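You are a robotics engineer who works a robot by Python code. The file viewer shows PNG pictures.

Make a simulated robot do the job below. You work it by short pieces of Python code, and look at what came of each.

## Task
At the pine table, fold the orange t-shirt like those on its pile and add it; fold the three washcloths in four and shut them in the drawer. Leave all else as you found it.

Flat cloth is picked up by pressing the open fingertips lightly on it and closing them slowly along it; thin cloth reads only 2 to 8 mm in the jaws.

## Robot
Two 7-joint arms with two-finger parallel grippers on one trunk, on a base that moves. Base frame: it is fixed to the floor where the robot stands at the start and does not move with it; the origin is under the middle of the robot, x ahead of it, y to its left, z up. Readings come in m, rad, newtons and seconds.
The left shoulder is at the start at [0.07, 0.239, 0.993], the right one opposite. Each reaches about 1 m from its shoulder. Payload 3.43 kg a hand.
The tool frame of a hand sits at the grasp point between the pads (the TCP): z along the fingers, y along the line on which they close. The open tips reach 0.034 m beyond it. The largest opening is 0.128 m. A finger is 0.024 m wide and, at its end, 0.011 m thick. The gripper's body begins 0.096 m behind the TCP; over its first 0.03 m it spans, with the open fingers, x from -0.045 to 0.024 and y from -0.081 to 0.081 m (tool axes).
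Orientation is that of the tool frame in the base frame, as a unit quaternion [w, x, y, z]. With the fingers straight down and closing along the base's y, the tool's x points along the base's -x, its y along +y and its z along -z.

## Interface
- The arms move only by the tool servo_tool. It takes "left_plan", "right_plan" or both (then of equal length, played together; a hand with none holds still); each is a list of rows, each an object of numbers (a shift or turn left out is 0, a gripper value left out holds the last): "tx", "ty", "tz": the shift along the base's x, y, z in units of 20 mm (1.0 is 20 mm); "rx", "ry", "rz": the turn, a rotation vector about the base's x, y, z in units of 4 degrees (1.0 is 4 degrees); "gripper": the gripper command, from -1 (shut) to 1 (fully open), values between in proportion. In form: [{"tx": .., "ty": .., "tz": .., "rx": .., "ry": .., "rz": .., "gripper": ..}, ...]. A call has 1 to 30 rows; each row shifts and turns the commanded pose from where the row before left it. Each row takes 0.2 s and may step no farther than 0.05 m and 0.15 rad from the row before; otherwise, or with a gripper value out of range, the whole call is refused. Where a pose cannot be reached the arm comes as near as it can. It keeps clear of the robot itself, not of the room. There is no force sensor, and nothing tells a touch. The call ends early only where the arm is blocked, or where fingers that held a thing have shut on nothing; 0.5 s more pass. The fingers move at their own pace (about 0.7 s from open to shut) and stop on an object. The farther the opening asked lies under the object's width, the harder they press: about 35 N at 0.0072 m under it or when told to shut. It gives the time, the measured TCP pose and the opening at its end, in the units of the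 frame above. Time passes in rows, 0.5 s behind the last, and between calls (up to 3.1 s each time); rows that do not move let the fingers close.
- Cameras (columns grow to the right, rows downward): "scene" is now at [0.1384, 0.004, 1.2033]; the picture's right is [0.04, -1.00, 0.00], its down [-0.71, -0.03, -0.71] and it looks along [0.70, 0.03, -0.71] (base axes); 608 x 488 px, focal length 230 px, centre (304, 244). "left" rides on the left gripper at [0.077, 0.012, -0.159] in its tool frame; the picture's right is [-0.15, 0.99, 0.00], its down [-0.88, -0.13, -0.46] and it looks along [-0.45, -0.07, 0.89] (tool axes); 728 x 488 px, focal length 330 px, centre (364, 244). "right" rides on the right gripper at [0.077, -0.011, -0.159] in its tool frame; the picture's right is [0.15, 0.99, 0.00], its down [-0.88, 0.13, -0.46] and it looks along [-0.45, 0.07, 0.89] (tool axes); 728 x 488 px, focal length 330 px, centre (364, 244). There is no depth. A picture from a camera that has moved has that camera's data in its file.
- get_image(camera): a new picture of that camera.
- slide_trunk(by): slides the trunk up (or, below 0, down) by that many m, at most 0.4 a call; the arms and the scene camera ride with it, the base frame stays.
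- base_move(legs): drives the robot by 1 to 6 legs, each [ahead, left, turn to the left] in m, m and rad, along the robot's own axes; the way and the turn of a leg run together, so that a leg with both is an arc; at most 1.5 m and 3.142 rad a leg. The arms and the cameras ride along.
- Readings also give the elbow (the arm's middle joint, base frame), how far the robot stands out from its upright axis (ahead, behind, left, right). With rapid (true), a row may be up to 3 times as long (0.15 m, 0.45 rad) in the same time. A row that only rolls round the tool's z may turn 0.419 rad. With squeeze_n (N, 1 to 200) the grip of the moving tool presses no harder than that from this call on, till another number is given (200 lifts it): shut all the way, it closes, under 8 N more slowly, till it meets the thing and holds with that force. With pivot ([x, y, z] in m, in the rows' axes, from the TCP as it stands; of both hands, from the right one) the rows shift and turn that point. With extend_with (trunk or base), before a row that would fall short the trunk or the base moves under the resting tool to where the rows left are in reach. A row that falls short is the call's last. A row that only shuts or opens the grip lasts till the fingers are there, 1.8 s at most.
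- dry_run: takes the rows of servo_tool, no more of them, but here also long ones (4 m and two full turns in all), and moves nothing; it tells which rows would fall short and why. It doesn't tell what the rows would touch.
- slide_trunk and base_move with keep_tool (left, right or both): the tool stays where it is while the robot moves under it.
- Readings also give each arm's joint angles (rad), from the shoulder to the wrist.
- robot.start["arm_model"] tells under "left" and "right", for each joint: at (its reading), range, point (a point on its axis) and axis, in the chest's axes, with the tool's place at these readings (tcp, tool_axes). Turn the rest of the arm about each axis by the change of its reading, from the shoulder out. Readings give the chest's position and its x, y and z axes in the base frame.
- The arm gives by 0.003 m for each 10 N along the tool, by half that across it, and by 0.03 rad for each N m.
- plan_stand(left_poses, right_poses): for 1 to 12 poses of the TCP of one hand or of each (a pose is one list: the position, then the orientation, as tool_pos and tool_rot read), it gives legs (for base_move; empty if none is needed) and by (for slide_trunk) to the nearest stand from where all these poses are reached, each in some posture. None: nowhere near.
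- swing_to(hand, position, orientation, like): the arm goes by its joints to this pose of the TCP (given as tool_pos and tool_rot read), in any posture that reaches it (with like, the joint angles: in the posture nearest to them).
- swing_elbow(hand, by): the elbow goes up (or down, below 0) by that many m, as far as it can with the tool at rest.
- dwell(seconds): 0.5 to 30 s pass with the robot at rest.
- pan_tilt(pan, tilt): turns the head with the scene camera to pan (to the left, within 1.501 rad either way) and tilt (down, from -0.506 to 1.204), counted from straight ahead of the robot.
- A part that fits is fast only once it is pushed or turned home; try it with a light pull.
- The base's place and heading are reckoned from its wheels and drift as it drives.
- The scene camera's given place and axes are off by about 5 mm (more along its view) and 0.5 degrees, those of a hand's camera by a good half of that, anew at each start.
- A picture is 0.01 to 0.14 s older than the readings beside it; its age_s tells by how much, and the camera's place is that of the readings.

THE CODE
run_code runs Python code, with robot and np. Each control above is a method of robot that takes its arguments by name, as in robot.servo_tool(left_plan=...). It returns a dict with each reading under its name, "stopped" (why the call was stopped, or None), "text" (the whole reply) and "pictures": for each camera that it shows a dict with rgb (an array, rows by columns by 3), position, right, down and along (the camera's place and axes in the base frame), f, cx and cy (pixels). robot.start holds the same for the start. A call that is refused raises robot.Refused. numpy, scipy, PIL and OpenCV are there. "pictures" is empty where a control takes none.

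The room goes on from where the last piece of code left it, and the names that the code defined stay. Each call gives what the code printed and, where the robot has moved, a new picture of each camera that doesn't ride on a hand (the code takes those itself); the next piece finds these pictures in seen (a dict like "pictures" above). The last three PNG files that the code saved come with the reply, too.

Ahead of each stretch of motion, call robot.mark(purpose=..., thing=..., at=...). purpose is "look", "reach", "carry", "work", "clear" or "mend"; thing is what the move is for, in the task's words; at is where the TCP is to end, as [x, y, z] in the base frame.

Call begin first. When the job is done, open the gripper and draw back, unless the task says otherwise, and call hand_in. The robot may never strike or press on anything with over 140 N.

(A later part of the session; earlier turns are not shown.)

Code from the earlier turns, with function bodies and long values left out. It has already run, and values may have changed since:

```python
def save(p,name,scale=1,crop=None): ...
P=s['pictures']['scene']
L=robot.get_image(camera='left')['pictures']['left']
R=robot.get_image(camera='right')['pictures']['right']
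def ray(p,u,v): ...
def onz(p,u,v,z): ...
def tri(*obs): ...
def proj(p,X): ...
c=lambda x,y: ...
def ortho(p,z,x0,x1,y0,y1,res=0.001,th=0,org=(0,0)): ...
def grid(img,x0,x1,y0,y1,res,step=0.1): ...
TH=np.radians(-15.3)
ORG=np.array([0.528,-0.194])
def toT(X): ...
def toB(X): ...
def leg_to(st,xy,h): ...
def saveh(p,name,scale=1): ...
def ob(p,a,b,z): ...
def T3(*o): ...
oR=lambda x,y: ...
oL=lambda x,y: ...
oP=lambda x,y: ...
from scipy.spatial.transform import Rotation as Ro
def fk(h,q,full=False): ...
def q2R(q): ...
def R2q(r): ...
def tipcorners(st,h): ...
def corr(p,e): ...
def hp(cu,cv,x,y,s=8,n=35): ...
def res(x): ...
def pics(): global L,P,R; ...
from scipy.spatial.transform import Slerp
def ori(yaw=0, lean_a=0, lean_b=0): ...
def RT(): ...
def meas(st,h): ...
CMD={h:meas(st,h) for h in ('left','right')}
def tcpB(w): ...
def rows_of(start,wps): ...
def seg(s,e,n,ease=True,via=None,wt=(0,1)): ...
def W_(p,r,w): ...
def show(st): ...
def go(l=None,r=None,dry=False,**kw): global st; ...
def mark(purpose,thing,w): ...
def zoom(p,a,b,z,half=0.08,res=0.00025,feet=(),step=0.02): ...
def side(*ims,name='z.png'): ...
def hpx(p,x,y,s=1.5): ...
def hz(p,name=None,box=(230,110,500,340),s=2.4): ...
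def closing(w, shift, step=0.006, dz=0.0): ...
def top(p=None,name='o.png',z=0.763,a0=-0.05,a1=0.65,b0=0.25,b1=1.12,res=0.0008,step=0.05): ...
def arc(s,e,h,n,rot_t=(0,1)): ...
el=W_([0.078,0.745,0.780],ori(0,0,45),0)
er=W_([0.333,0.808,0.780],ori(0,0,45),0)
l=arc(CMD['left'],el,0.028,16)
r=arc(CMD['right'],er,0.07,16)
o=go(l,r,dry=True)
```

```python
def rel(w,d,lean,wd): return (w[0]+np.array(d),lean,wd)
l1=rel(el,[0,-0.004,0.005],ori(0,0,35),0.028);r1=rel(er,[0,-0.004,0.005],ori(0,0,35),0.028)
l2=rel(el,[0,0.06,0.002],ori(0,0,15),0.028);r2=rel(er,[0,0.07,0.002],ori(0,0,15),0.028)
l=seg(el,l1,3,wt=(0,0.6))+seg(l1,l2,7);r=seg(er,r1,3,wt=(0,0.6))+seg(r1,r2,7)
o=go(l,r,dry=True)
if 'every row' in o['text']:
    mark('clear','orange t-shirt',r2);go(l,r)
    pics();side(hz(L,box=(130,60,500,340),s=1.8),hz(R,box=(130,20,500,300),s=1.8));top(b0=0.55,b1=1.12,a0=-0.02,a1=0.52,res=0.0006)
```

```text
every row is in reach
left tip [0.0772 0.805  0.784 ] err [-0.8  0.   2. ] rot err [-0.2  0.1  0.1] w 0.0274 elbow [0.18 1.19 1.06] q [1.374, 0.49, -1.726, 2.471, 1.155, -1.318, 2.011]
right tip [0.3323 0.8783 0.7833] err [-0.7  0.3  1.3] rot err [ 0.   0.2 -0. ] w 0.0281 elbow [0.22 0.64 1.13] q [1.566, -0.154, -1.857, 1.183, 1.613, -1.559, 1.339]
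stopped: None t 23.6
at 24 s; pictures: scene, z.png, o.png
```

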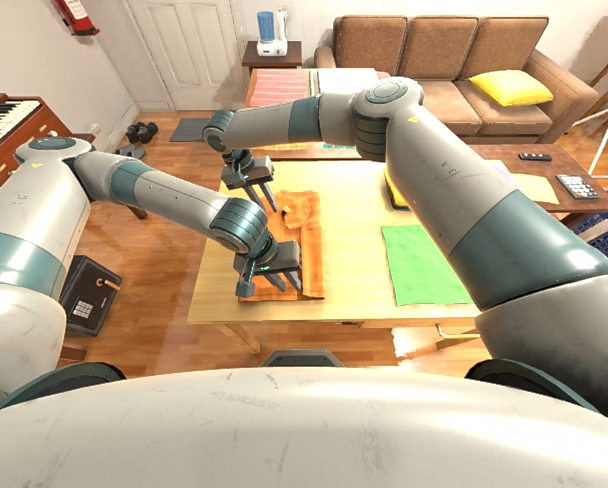

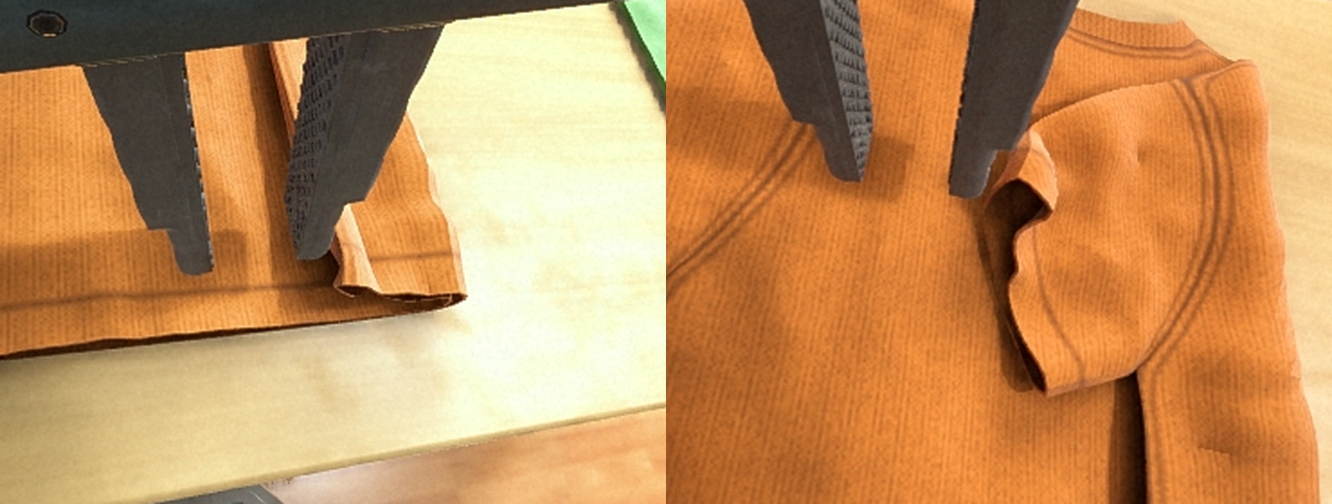

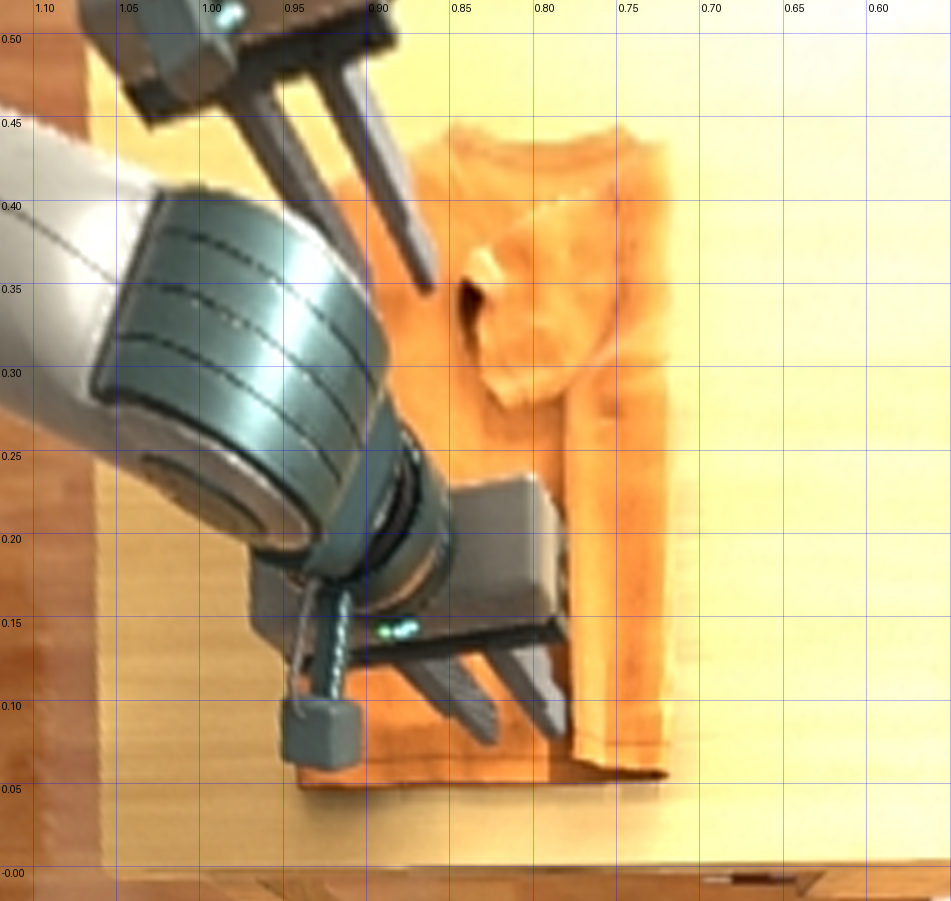

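```python
gl=W_([0.074,0.917,0.759],ori(0,4,0),0.030);gr=W_([0.328,1.000,0.759],ori(),0.030)
side(zoom(L,0.08,0.89,0.764,feet=[gl]),zoom(R,0.32,0.98,0.764,feet=[gr]))
l=seg(CMD['left'],gl,8,via=[[0.076,0.917,0.80]]);r=seg(CMD['right'],gr,8,via=[[0.33,1.0,0.80]])
el=W_([0.076,0.853,0.780],ori(0,0,-45),0);er=W_([0.328,0.778,0.787],ori(0,0,-45),0)
go(l+arc(gl,el,0.026,16),r+arc(gr,er,0.072,16),dry=True)
```

```text
every row is in reach
at 24 s; pictures: scene, z.png
```

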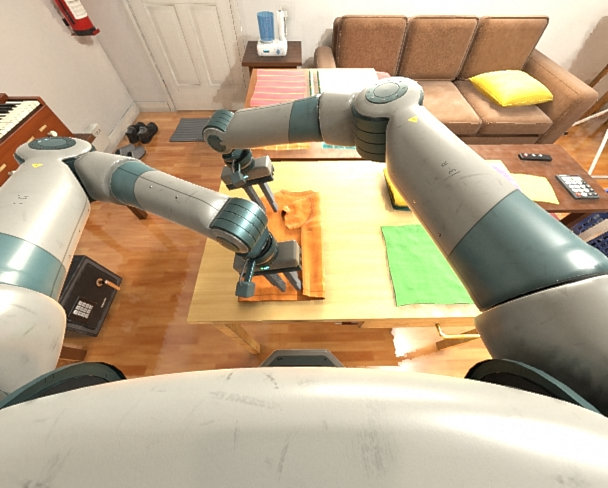

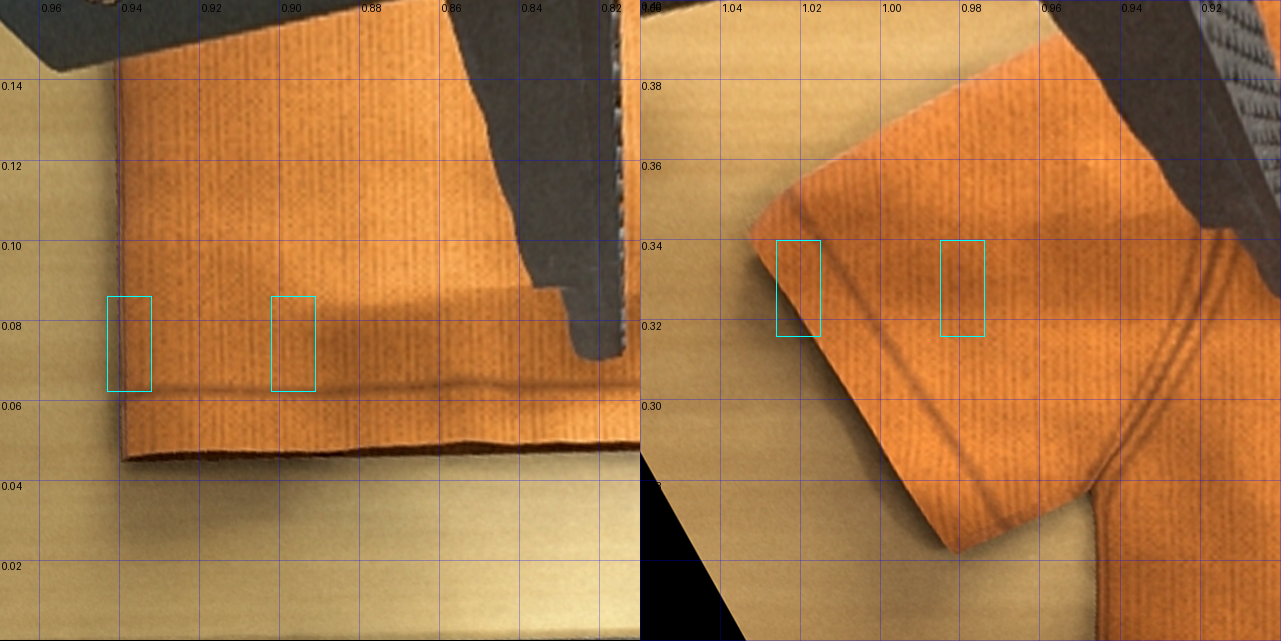

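```python
def closing(w,shift,step=0.006,dz=0.0,lead=0.7):
    out=[];w0=w[2];ws=[];x=w0
    while x-step>=0.0119: x-=step;ws.append(x)
    ws+=[0.0,0.0,0.0];eff=[max(k,0.004) for k in ws]
    seq=[w0]+ws;ef=[w0]+eff+[0.004]
    for i,k in enumerate(seq):
        e=(1-lead)*ef[i]+lead*ef[i+1]
        out.append((w[0]+np.array(shift)*(w0-e)/(w0-0.004)+[0,0,dz],w[1],k))
    return out
gl=W_([0.072,0.917,0.759],ori(0,2,0),0.030);gr=W_([0.328,1.000,0.759],ori(),0.030)
l=seg(CMD['left'],gl,9,via=[[0.074,0.90,0.80],[0.072,0.917,0.80]]);r=seg(CMD['right'],gr,9,via=[[0.33,0.98,0.80],[0.328,1.0,0.80]])
l+=[gl]+closing(gl,[0,-0.013,0]);r+=[gr]+closing(gr,[0,-0.013,0])
o=go(l,r,dry=True)
if 'every row' in o['text']:
    mark('reach','orange t-shirt',gr);go(l,r)
    pics();side(hz(L),hz(R));top(b0=0.55,b1=1.12,a0=-0.02,a1=0.52,res=0.0006)
```

```text
left hand would fall short: row 3, 5 (row 3: joint 4 at its end (1 is at the shoulder); short by 0.012 m and 0.017 rad; another posture of the arm reaches the last pose; with extend_with the robot looks for a place from which the rows are in reach)
at 24 s; pictures: scene
```

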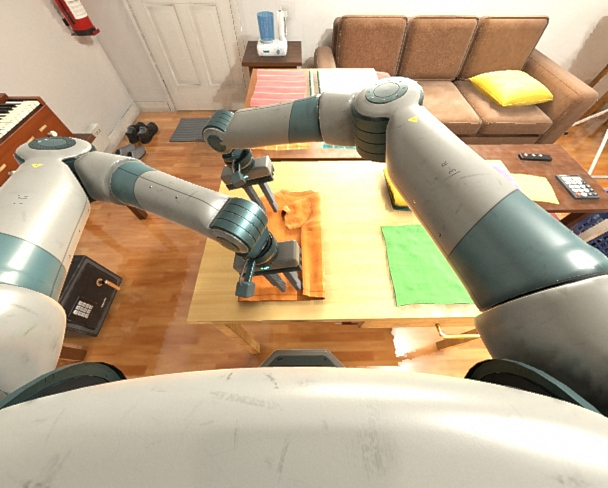

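```python
def rerot(wps,r0,r1,k):
    sl=Slerp([0,1],Ro.concatenate([r0,r1]))
    return [(w[0],sl(min(1,(i+1)/k)),w[2]) for i,w in enumerate(wps)]
gl=W_([0.072,0.917,0.759],ori(0,5,0),0.030)
l=rerot(seg(CMD['left'],gl,9,via=[[0.078,0.90,0.795],[0.074,0.917,0.795]]),CMD['left'][1],gl[1],4);r=seg(CMD['right'],gr,9,via=[[0.33,0.98,0.80],[0.328,1.0,0.80]])
l+=[gl]+closing(gl,[0,-0.013,0]);r+=[gr]+closing(gr,[0,-0.013,0])
o=go(l,r,dry=True)
if 'every row' in o['text']:
    mark('reach','orange t-shirt',gr);go(l,r)
    pics();side(hz(L),hz(R));top(b0=0.55,b1=1.12,a0=-0.02,a1=0.52,res=0.0006)
```

```text
every row is in reach
left tip [0.0717 0.9035 0.7629] err [-0.3 -0.5  3.9] rot err [ 0.  -0.1 -0.1] w 0.0036 elbow [0.17 1.23 1.08] q [1.436, 0.576, -1.819, 2.449, 1.33, -1.433, 1.89]
right tip [0.3268 0.9883 0.7626] err [-1.2  1.3  3.6] rot err [ 0.2 -0.3  0. ] w 0.0018 elbow [0.21 0.67 1.1 ] q [1.489, -0.239, -1.77, 1.065, 1.581, -1.367, 1.316]
stopped: None t 27.5
at 29 s; pictures: scene, z.png, o.png
```

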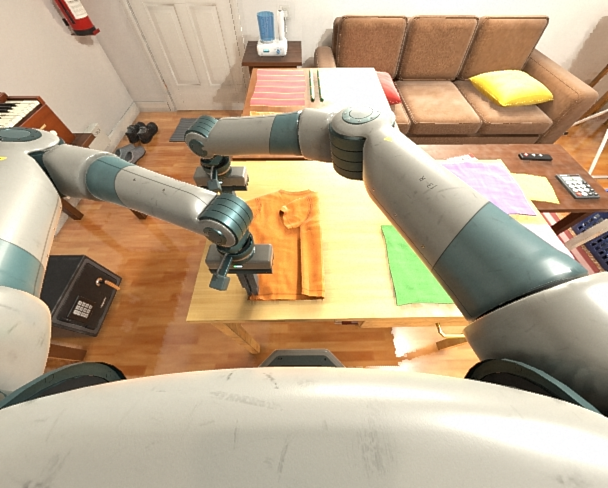

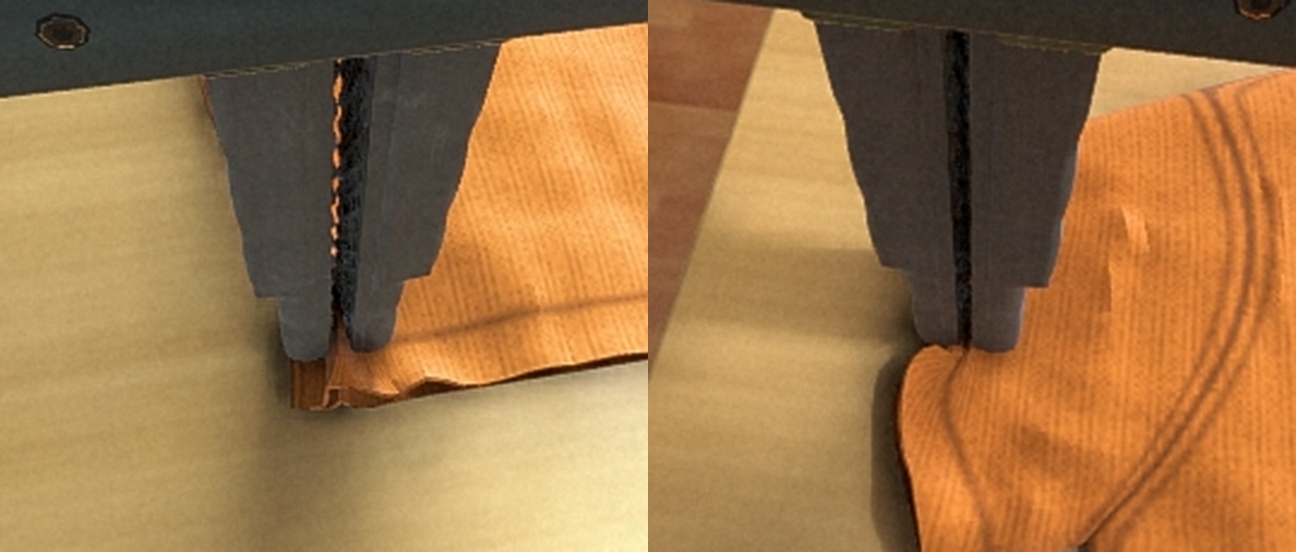

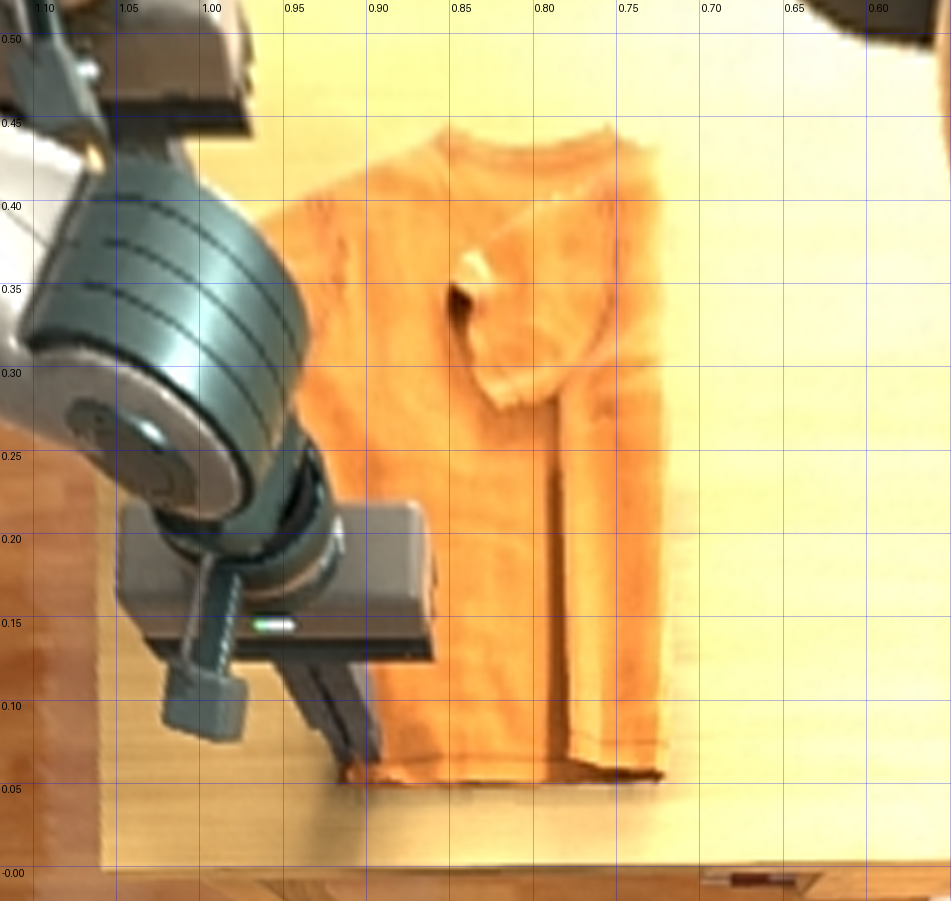

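```python
el=W_([0.075,0.856,0.780],ori(0,3,-45),0);er=W_([0.328,0.783,0.786],ori(0,0,-45),0)
l=arc(CMD['left'],el,0.026,16);r=arc(CMD['right'],er,0.075,16)
o=go(l,r,dry=True)
if 'every row' in o['text']:
    mark('work','orange t-shirt',er);go(l,r)
    pics();side(hz(L,box=(200,60,570,340),s=1.8),hz(R,box=(200,20,570,300),s=1.8));top(b0=0.55,b1=1.12,a0=-0.02,a1=0.52,res=0.0006)
```

```text
every row is in reach
left tip [0.0737 0.8558 0.7808] err [-1.3 -0.2  0.8] rot err [-0.   0.2  0.2] w 0.0035 elbow [0.22 0.93 1.14] q [1.592, -0.145, -2.084, 1.969, 1.824, -1.744, 2.082]
right tip [0.3265 0.783  0.7865] err [-1.5 -0.   0.5] rot err [-0.1  0.1 -0.1] w 0.0015 elbow [0.14 0.31 1.02] q [1.208, 0.644, -1.478, 1.737, 1.719, -0.819, 0.899]
stopped: None t 33.2
at 33 s; pictures: scene, z.png, o.png
```

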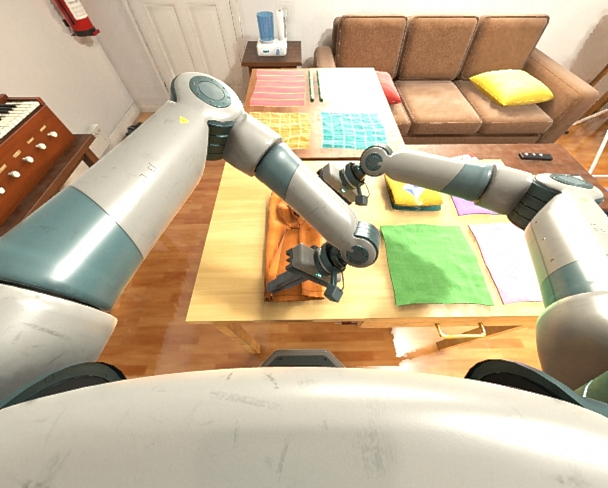

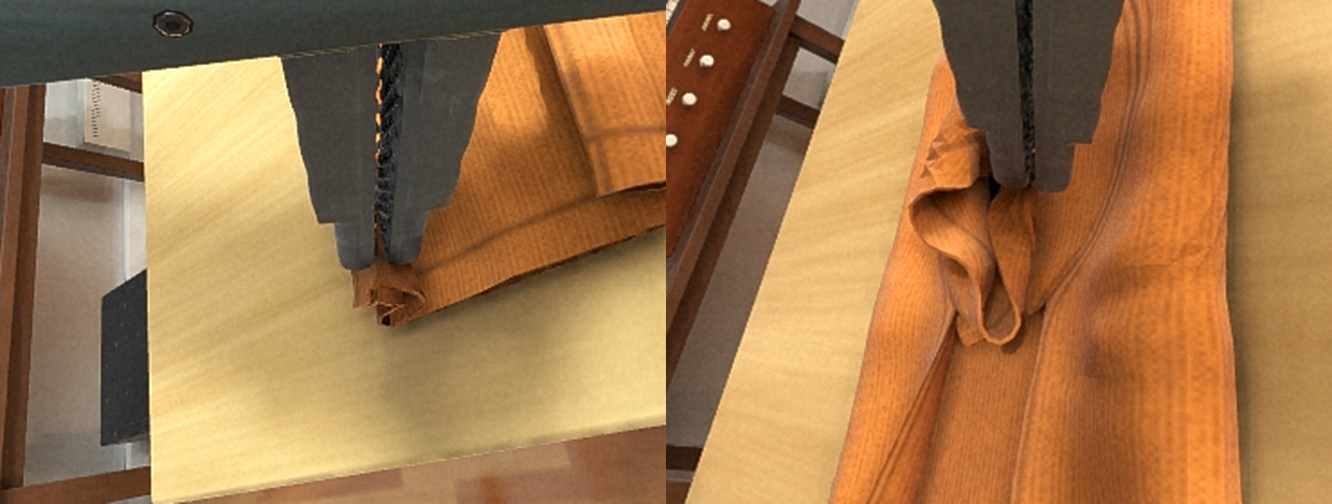

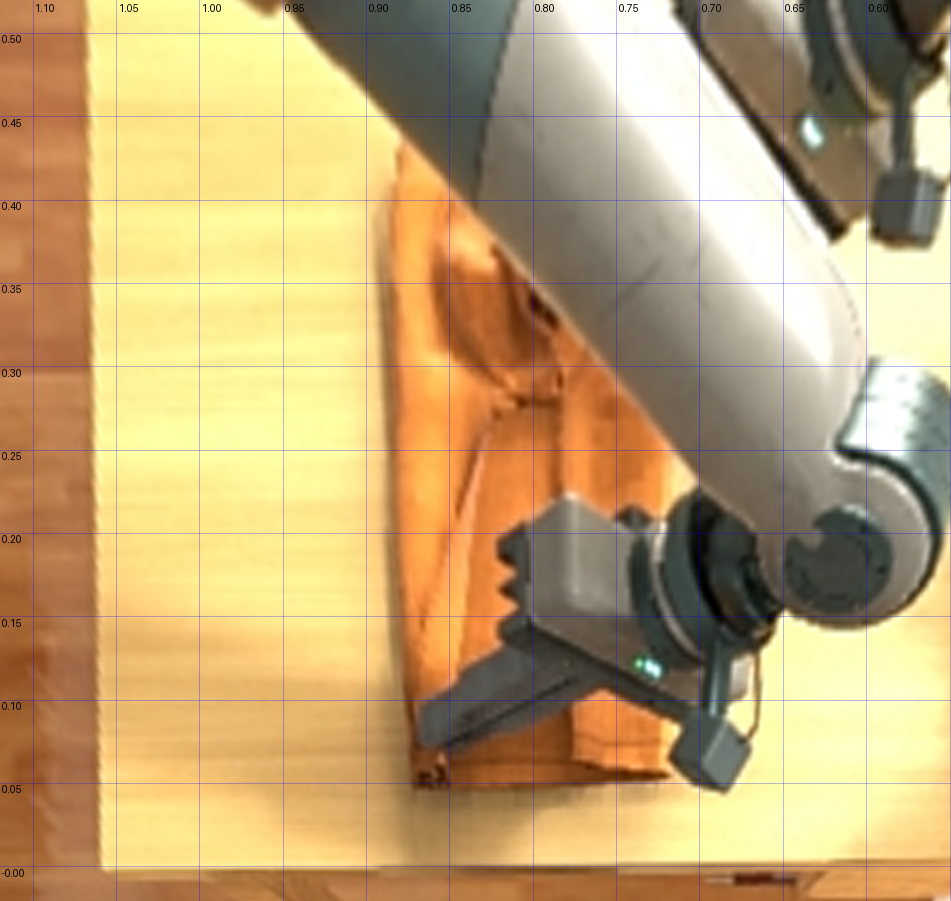

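```python
l1=rel(el,[0,0.004,0.003],ori(0,3,-33),0.022);r1=rel(er,[0,0.004,0.005],ori(0,0,-35),0.028)
l2=rel(el,[0,-0.046,-0.001],ori(0,2,-5),0.022);r2=rel(er,[0,-0.06,0.000],ori(0,0,-10),0.028)
l3=W_([0.085,0.80,0.83],ori(0,2,0),0.03);r3=W_([0.328,0.70,0.83],ori(0,0,0),0.03)
l=seg(el,l1,3,wt=(0,0.6))+seg(l1,l2,7)+seg(l2,l3,3);r=seg(er,r1,3,wt=(0,0.6))+seg(r1,r2,7)+seg(r2,r3,3)
o=go(l,r,dry=True)
if 'every row' in o['text']:
    mark('clear','orange t-shirt',r3);go(l,r)
    pics();saveh(L,'l.png',1.5);saveh(R,'r.png',1.5);top(b0=0.55,b1=1.12,a0=-0.02,a1=0.52,res=0.0006)
```

```text
every row is in reach
left tip [0.0839 0.7997 0.8311] err [-1.1 -0.3  1.1] rot err [-0.1  0.2 -0.1] w 0.0307 elbow [0.22 1.11 1.17] q [1.655, 0.272, -1.791, 2.347, 1.52, -1.356, 2.061]
right tip [0.3269 0.7005 0.8311] err [-1.1  0.5  1.1] rot err [ 0.2  0.1 -0.2] w 0.0307 elbow [0.2  0.39 1.15] q [1.602, 0.443, -1.721, 1.744, 1.573, -1.428, 1.306]
stopped: None t 36.7
at 37 s; pictures: scene, l.png, r.png, o.png
```

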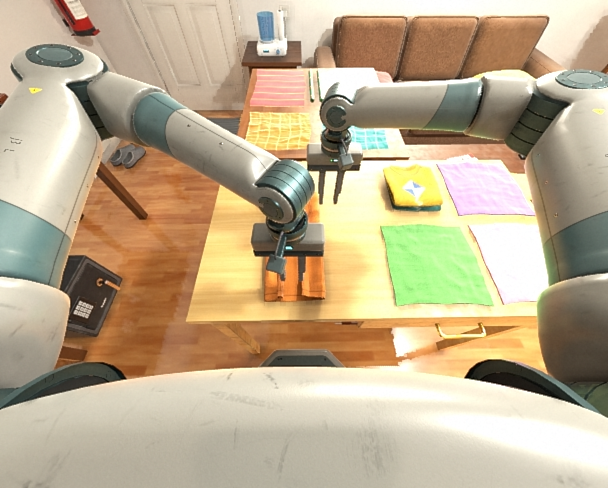

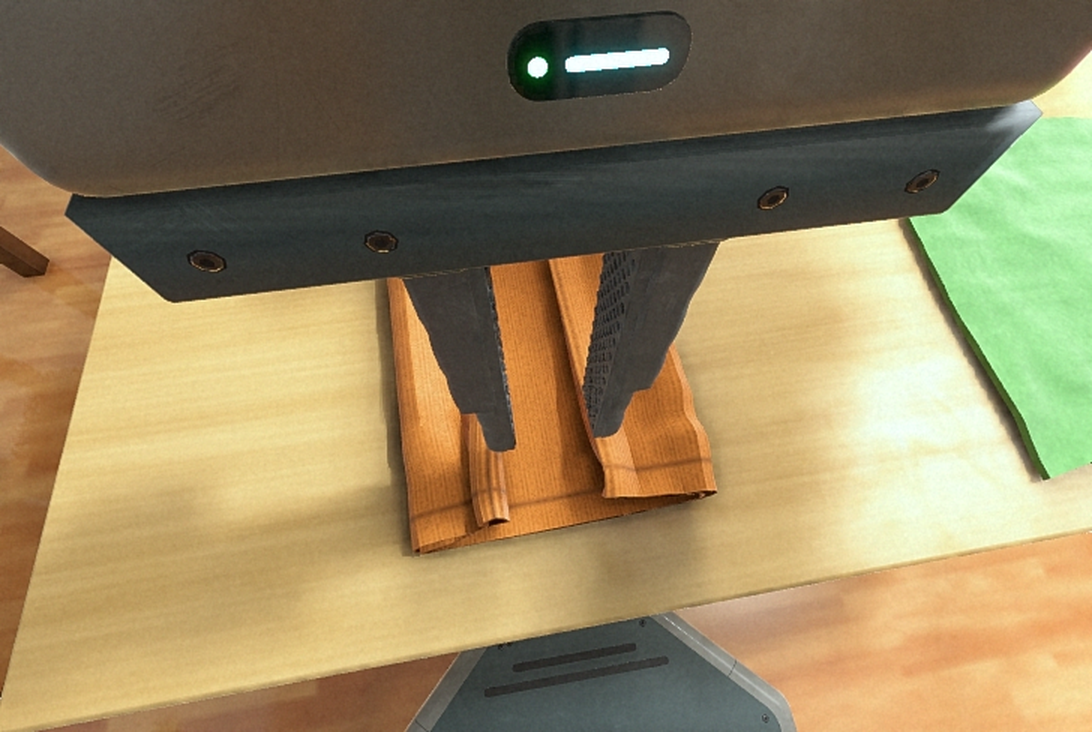

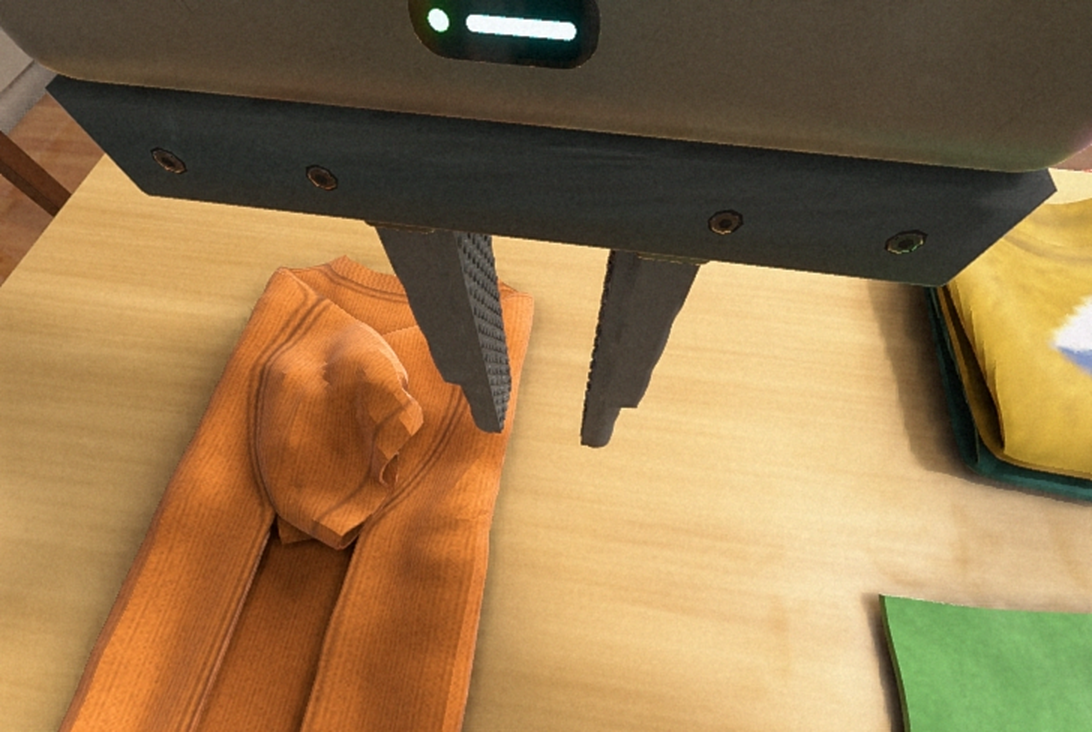

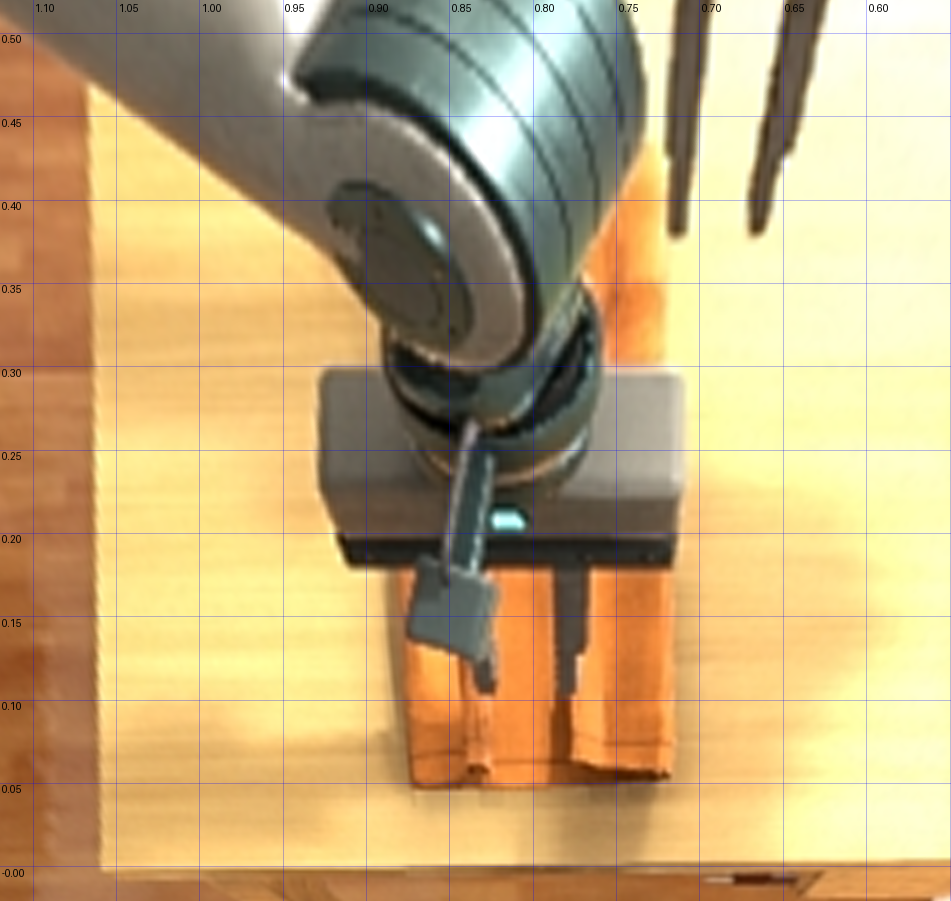

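```python
gl=W_([0.071,0.803,0.759],ori(-90),0.028)
side(zoom(L,0.08,0.80,0.765,half=0.1,feet=[gl]),zoom(R,0.34,0.80,0.775,half=0.12,res=0.0003))
def coarse(s,pts,n=3):
    out=[]
    for e in pts: out+=seg(s,e,n,ease=False);s=e
    return out
el=W_([0.40,0.802,0.80],ori(-90,15,0),0)
go(coarse(CMD['left'],[W_([0.071,0.803,0.80],ori(-90),0.028),gl,W_([0.24,0.80,0.90],ori(-90),0),el,W_([0.45,0.80,0.79],ori(-90,3),0.02)]),coarse(CMD['right'],[W_([0.2,0.55,0.86],ori(90,-50),0.05)]),dry=True)
for y0,y1 in ((90,-90),(90,270),(-90,90),(-90,-270)):
    pts=[W_([0.2,0.6,0.86],ori(y0,-50),0.05),W_([0.22,0.80,0.79],ori(y0,-65),0.05),W_([0.28,0.80,0.79],ori(y0,-65),0.0),W_([0.36,0.78,1.0],ori(y0,-10),0),W_([0.38,0.62,1.04],ori((y0+y1)/2,-5),0),W_([0.42,0.45,1.04],ori(y1,-10),0),W_([0.52,0.39,0.97],ori(y1,-45),0),W_([0.39,0.39,0.82],ori(y1,-65),0),W_([0.30,0.39,0.83],ori(y1,-65),0.03)]
    print(y0,y1);go(coarse(CMD['left'],[W_([0.3,1.15,0.9],ori(-90),0.028)],1),coarse(CMD['right'],pts),dry=True)
```

```text
right hand would fall short: row 3, 4, 5, 6, 7, 8, 9, 10, 11, 12, 13, 14, 15 (row 3: joint 4 at its end (1 is at the shoulder); short by 0.072 m and 0.559 rad; the last pose is in reach with the trunk moved by 0.15 m; with extend_with the robot looks for a place from which the rows are in reach)
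90 -90
right hand would fall short: row 3, 4, 5 (row 3: joint 4 at its end (1 is at the shoulder); short by 0.055 m and 0.489 rad; another posture of the arm reaches the last pose; with extend_with the robot looks for a place from which the rows are in reach)
90 270
right hand would fall short: row 3, 4, 5, 17, 18, 19, 20, 21, 22, 23, 24, 25 (row 3: joint 4 at its end (1 is at the shoulder); short by 0.055 m and 0.489 rad; another posture of the arm reaches the last pose; with extend_with the robot looks for a place from which the rows are in reach)
-90 90
right hand would fall short: row 2, 3, 4, 5, 6, 7, 11, 12, 13, 14, 15, 16, 17, 18, 19, 20, 21, 22 (row 2: joint 4 at its end (1 is at the shoulder); short by 0.006 m and 0.052 rad; another posture of the arm reaches the last pose; with extend_with the robot looks for a place from which the rows are in reach)
-90 -270
right hand would fall short: row 2, 3, 4, 5, 6, 7, 11, 12, 13, 14, 15, 16, 17, 18, 19, 20, 21, 22, 23, 24, 25, 26, 27 (row 2: joint 4 at its end (1 is at the shoulder); short by 0.006 m and 0.052 rad; another posture of the arm reaches the last pose; with extend_with the robot looks for a place from which the rows are in reach)
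at 37 s; pictures: scene, z.png
```

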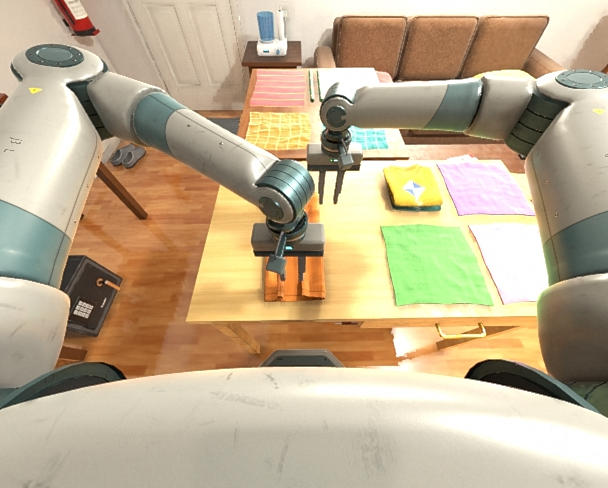

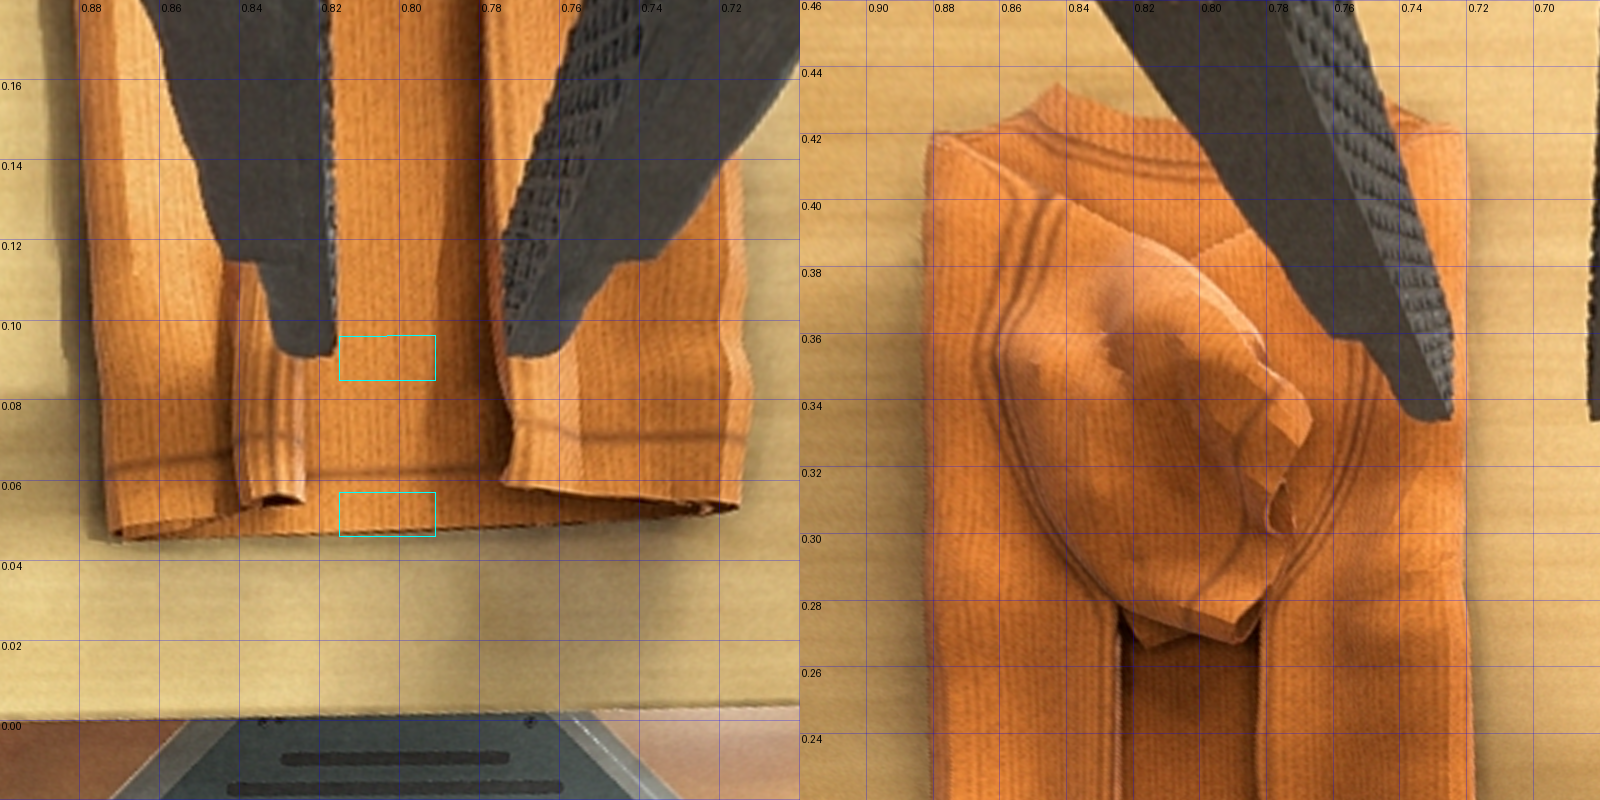

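```python
gl=W_([0.072,0.802,0.759],ori(-90),0.028)
sr=W_([0.24,0.63,0.85],ori(90,-15,-20),0.05)
l0=W_([0.073,0.802,0.785],ori(-90),0.028)
l=seg(CMD['left'],l0,7,ease=False,via=[[0.085,0.80,0.81]])
l=seg(CMD['left'],l0,12,ease=False,via=[[0.085,0.80,0.81]])+seg(l0,gl,3)+[gl]+closing(gl,[0.012,0,0])
r=seg(CMD['right'],sr,16)
o=go(l,r,dry=True)
if 'every row' in o['text']:
    mark('reach','orange t-shirt',gl);go(l,r)
    pics();hz(L,'z.png',box=(180,60,550,340),s=2.5);saveh(R,'r.png',1.5);top(b0=0.55,b1=1.12,a0=-0.02,a1=0.52,res=0.0006)
```

```text
every row is in reach
left tip [0.0819 0.8015 0.7626] err [-2.1 -0.5  3.6] rot err [ 0.2  0.  -0.3] w 0.006 elbow [0.22 1.09 1.15] q [1.606, 0.223, -1.983, 2.334, 1.307, -1.262, 0.564]
right tip [0.2388 0.6308 0.8507] err [-1.2  0.8  0.7] rot err [0.1 0.1 0. ] w 0.0496 elbow [0.08 0.22 1.16] q [1.656, 0.925, -1.833, 2.337, 1.237, -1.018, -0.068]
stopped: None t 41.2
at 41 s; pictures: scene, z.png, r.png, o.png
```

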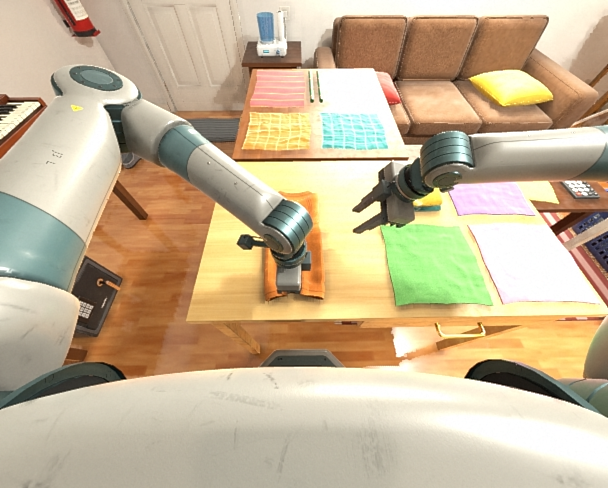

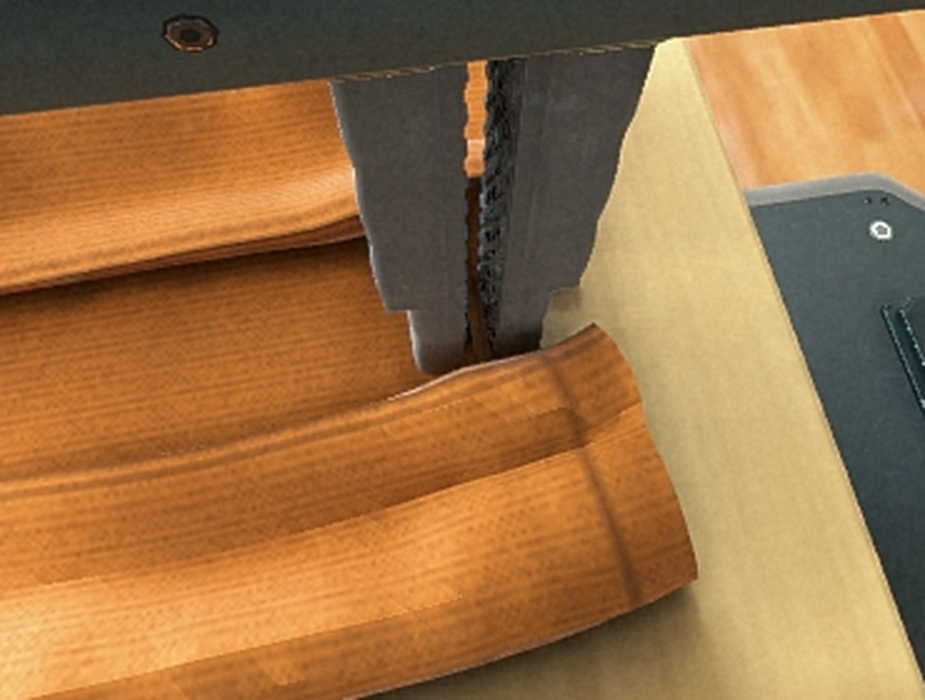

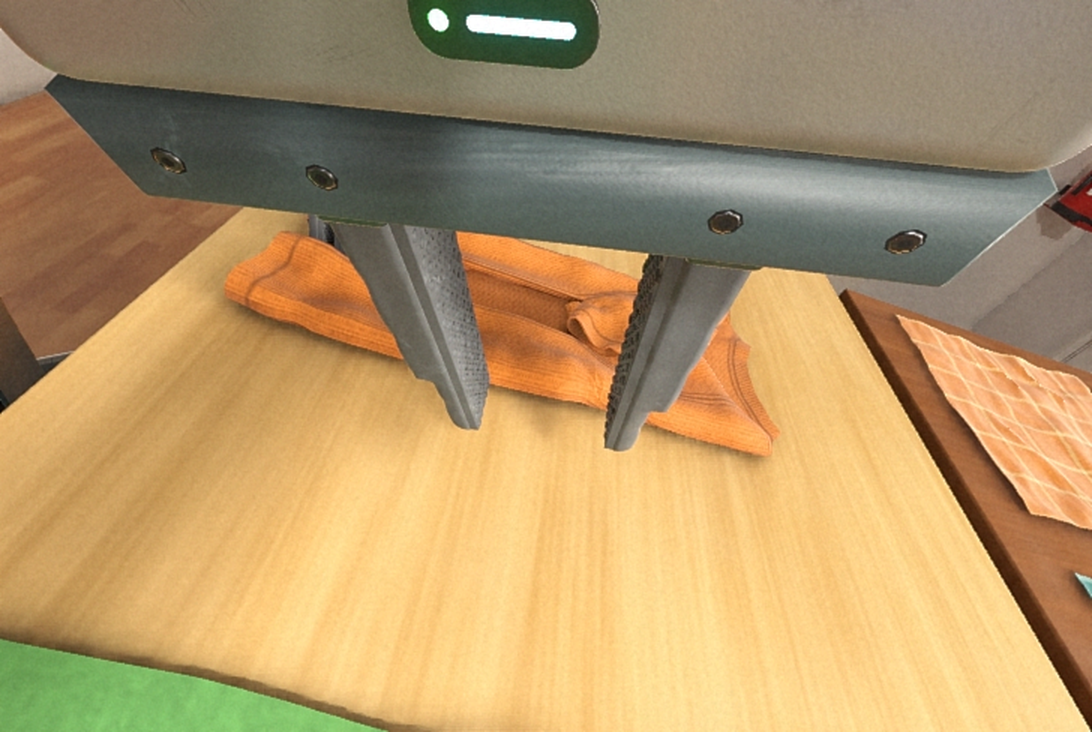

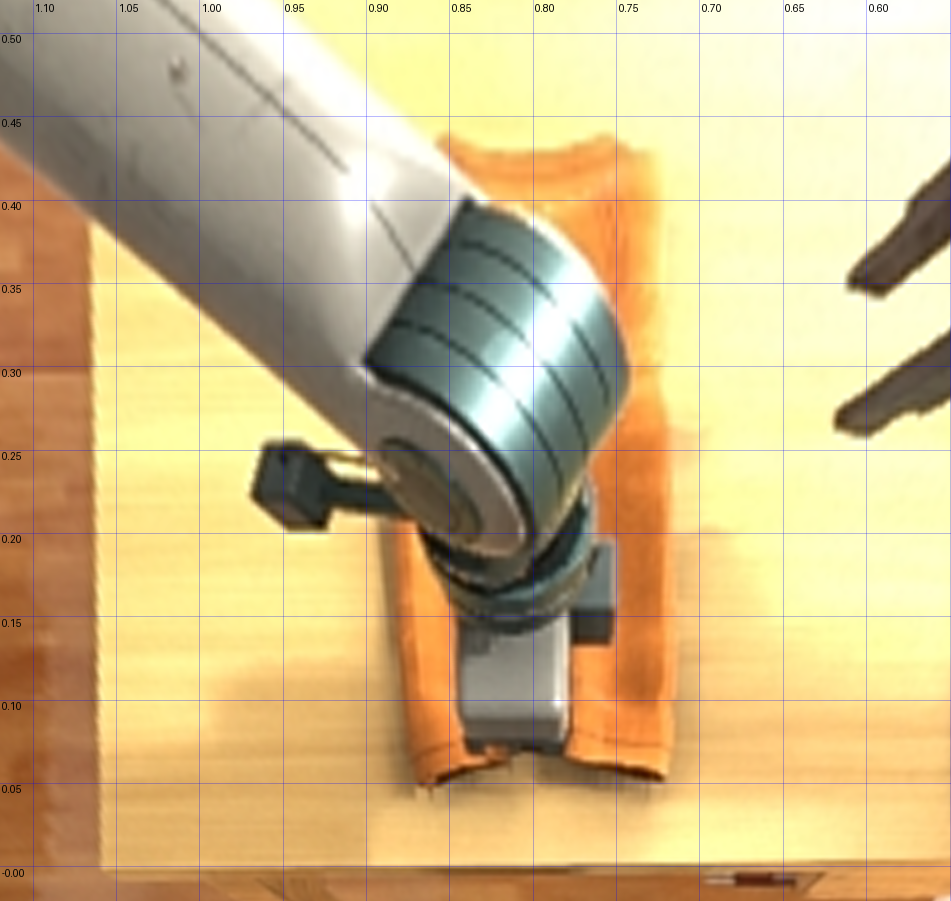

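```python
for ln in (26,23,20,17,15):
    el=W_([0.392,0.803,0.805],ori(-90,ln,0),0)
    l=arc(CMD['left'],el,0.115,22)
    o=go(l,None,dry=True)
    if 'every row' in o['text']: break
print(ln)
if 'every row' in o['text']:
    mark('work','orange t-shirt',el);go(l,None)
    pics();saveh(L,'l.png',1.5);saveh(R,'r.png',1.5);top(b0=0.55,b1=1.12,a0=-0.02,a1=0.52,res=0.0006,z=0.775)
```

```text
every row is in reach
26
left tip [0.3908 0.8035 0.8063] err [-1.2  0.5  1.3] rot err [ 0.  -0.  -0.1] w 0.0056 elbow [0.23 0.99 1.11] q [1.51, -0.003, -1.785, 0.688, 1.977, -1.74, -0.894]
right tip [0.2389 0.6303 0.851 ] err [-1.1  0.3  1. ] rot err [0.1 0.1 0. ] w 0.0496 elbow [0.08 0.22 1.16] q [1.658, 0.927, -1.831, 2.34, 1.236, -1.019, -0.066]
stopped: None t 47.0
at 47 s; pictures: scene, l.png, r.png, o.png
```

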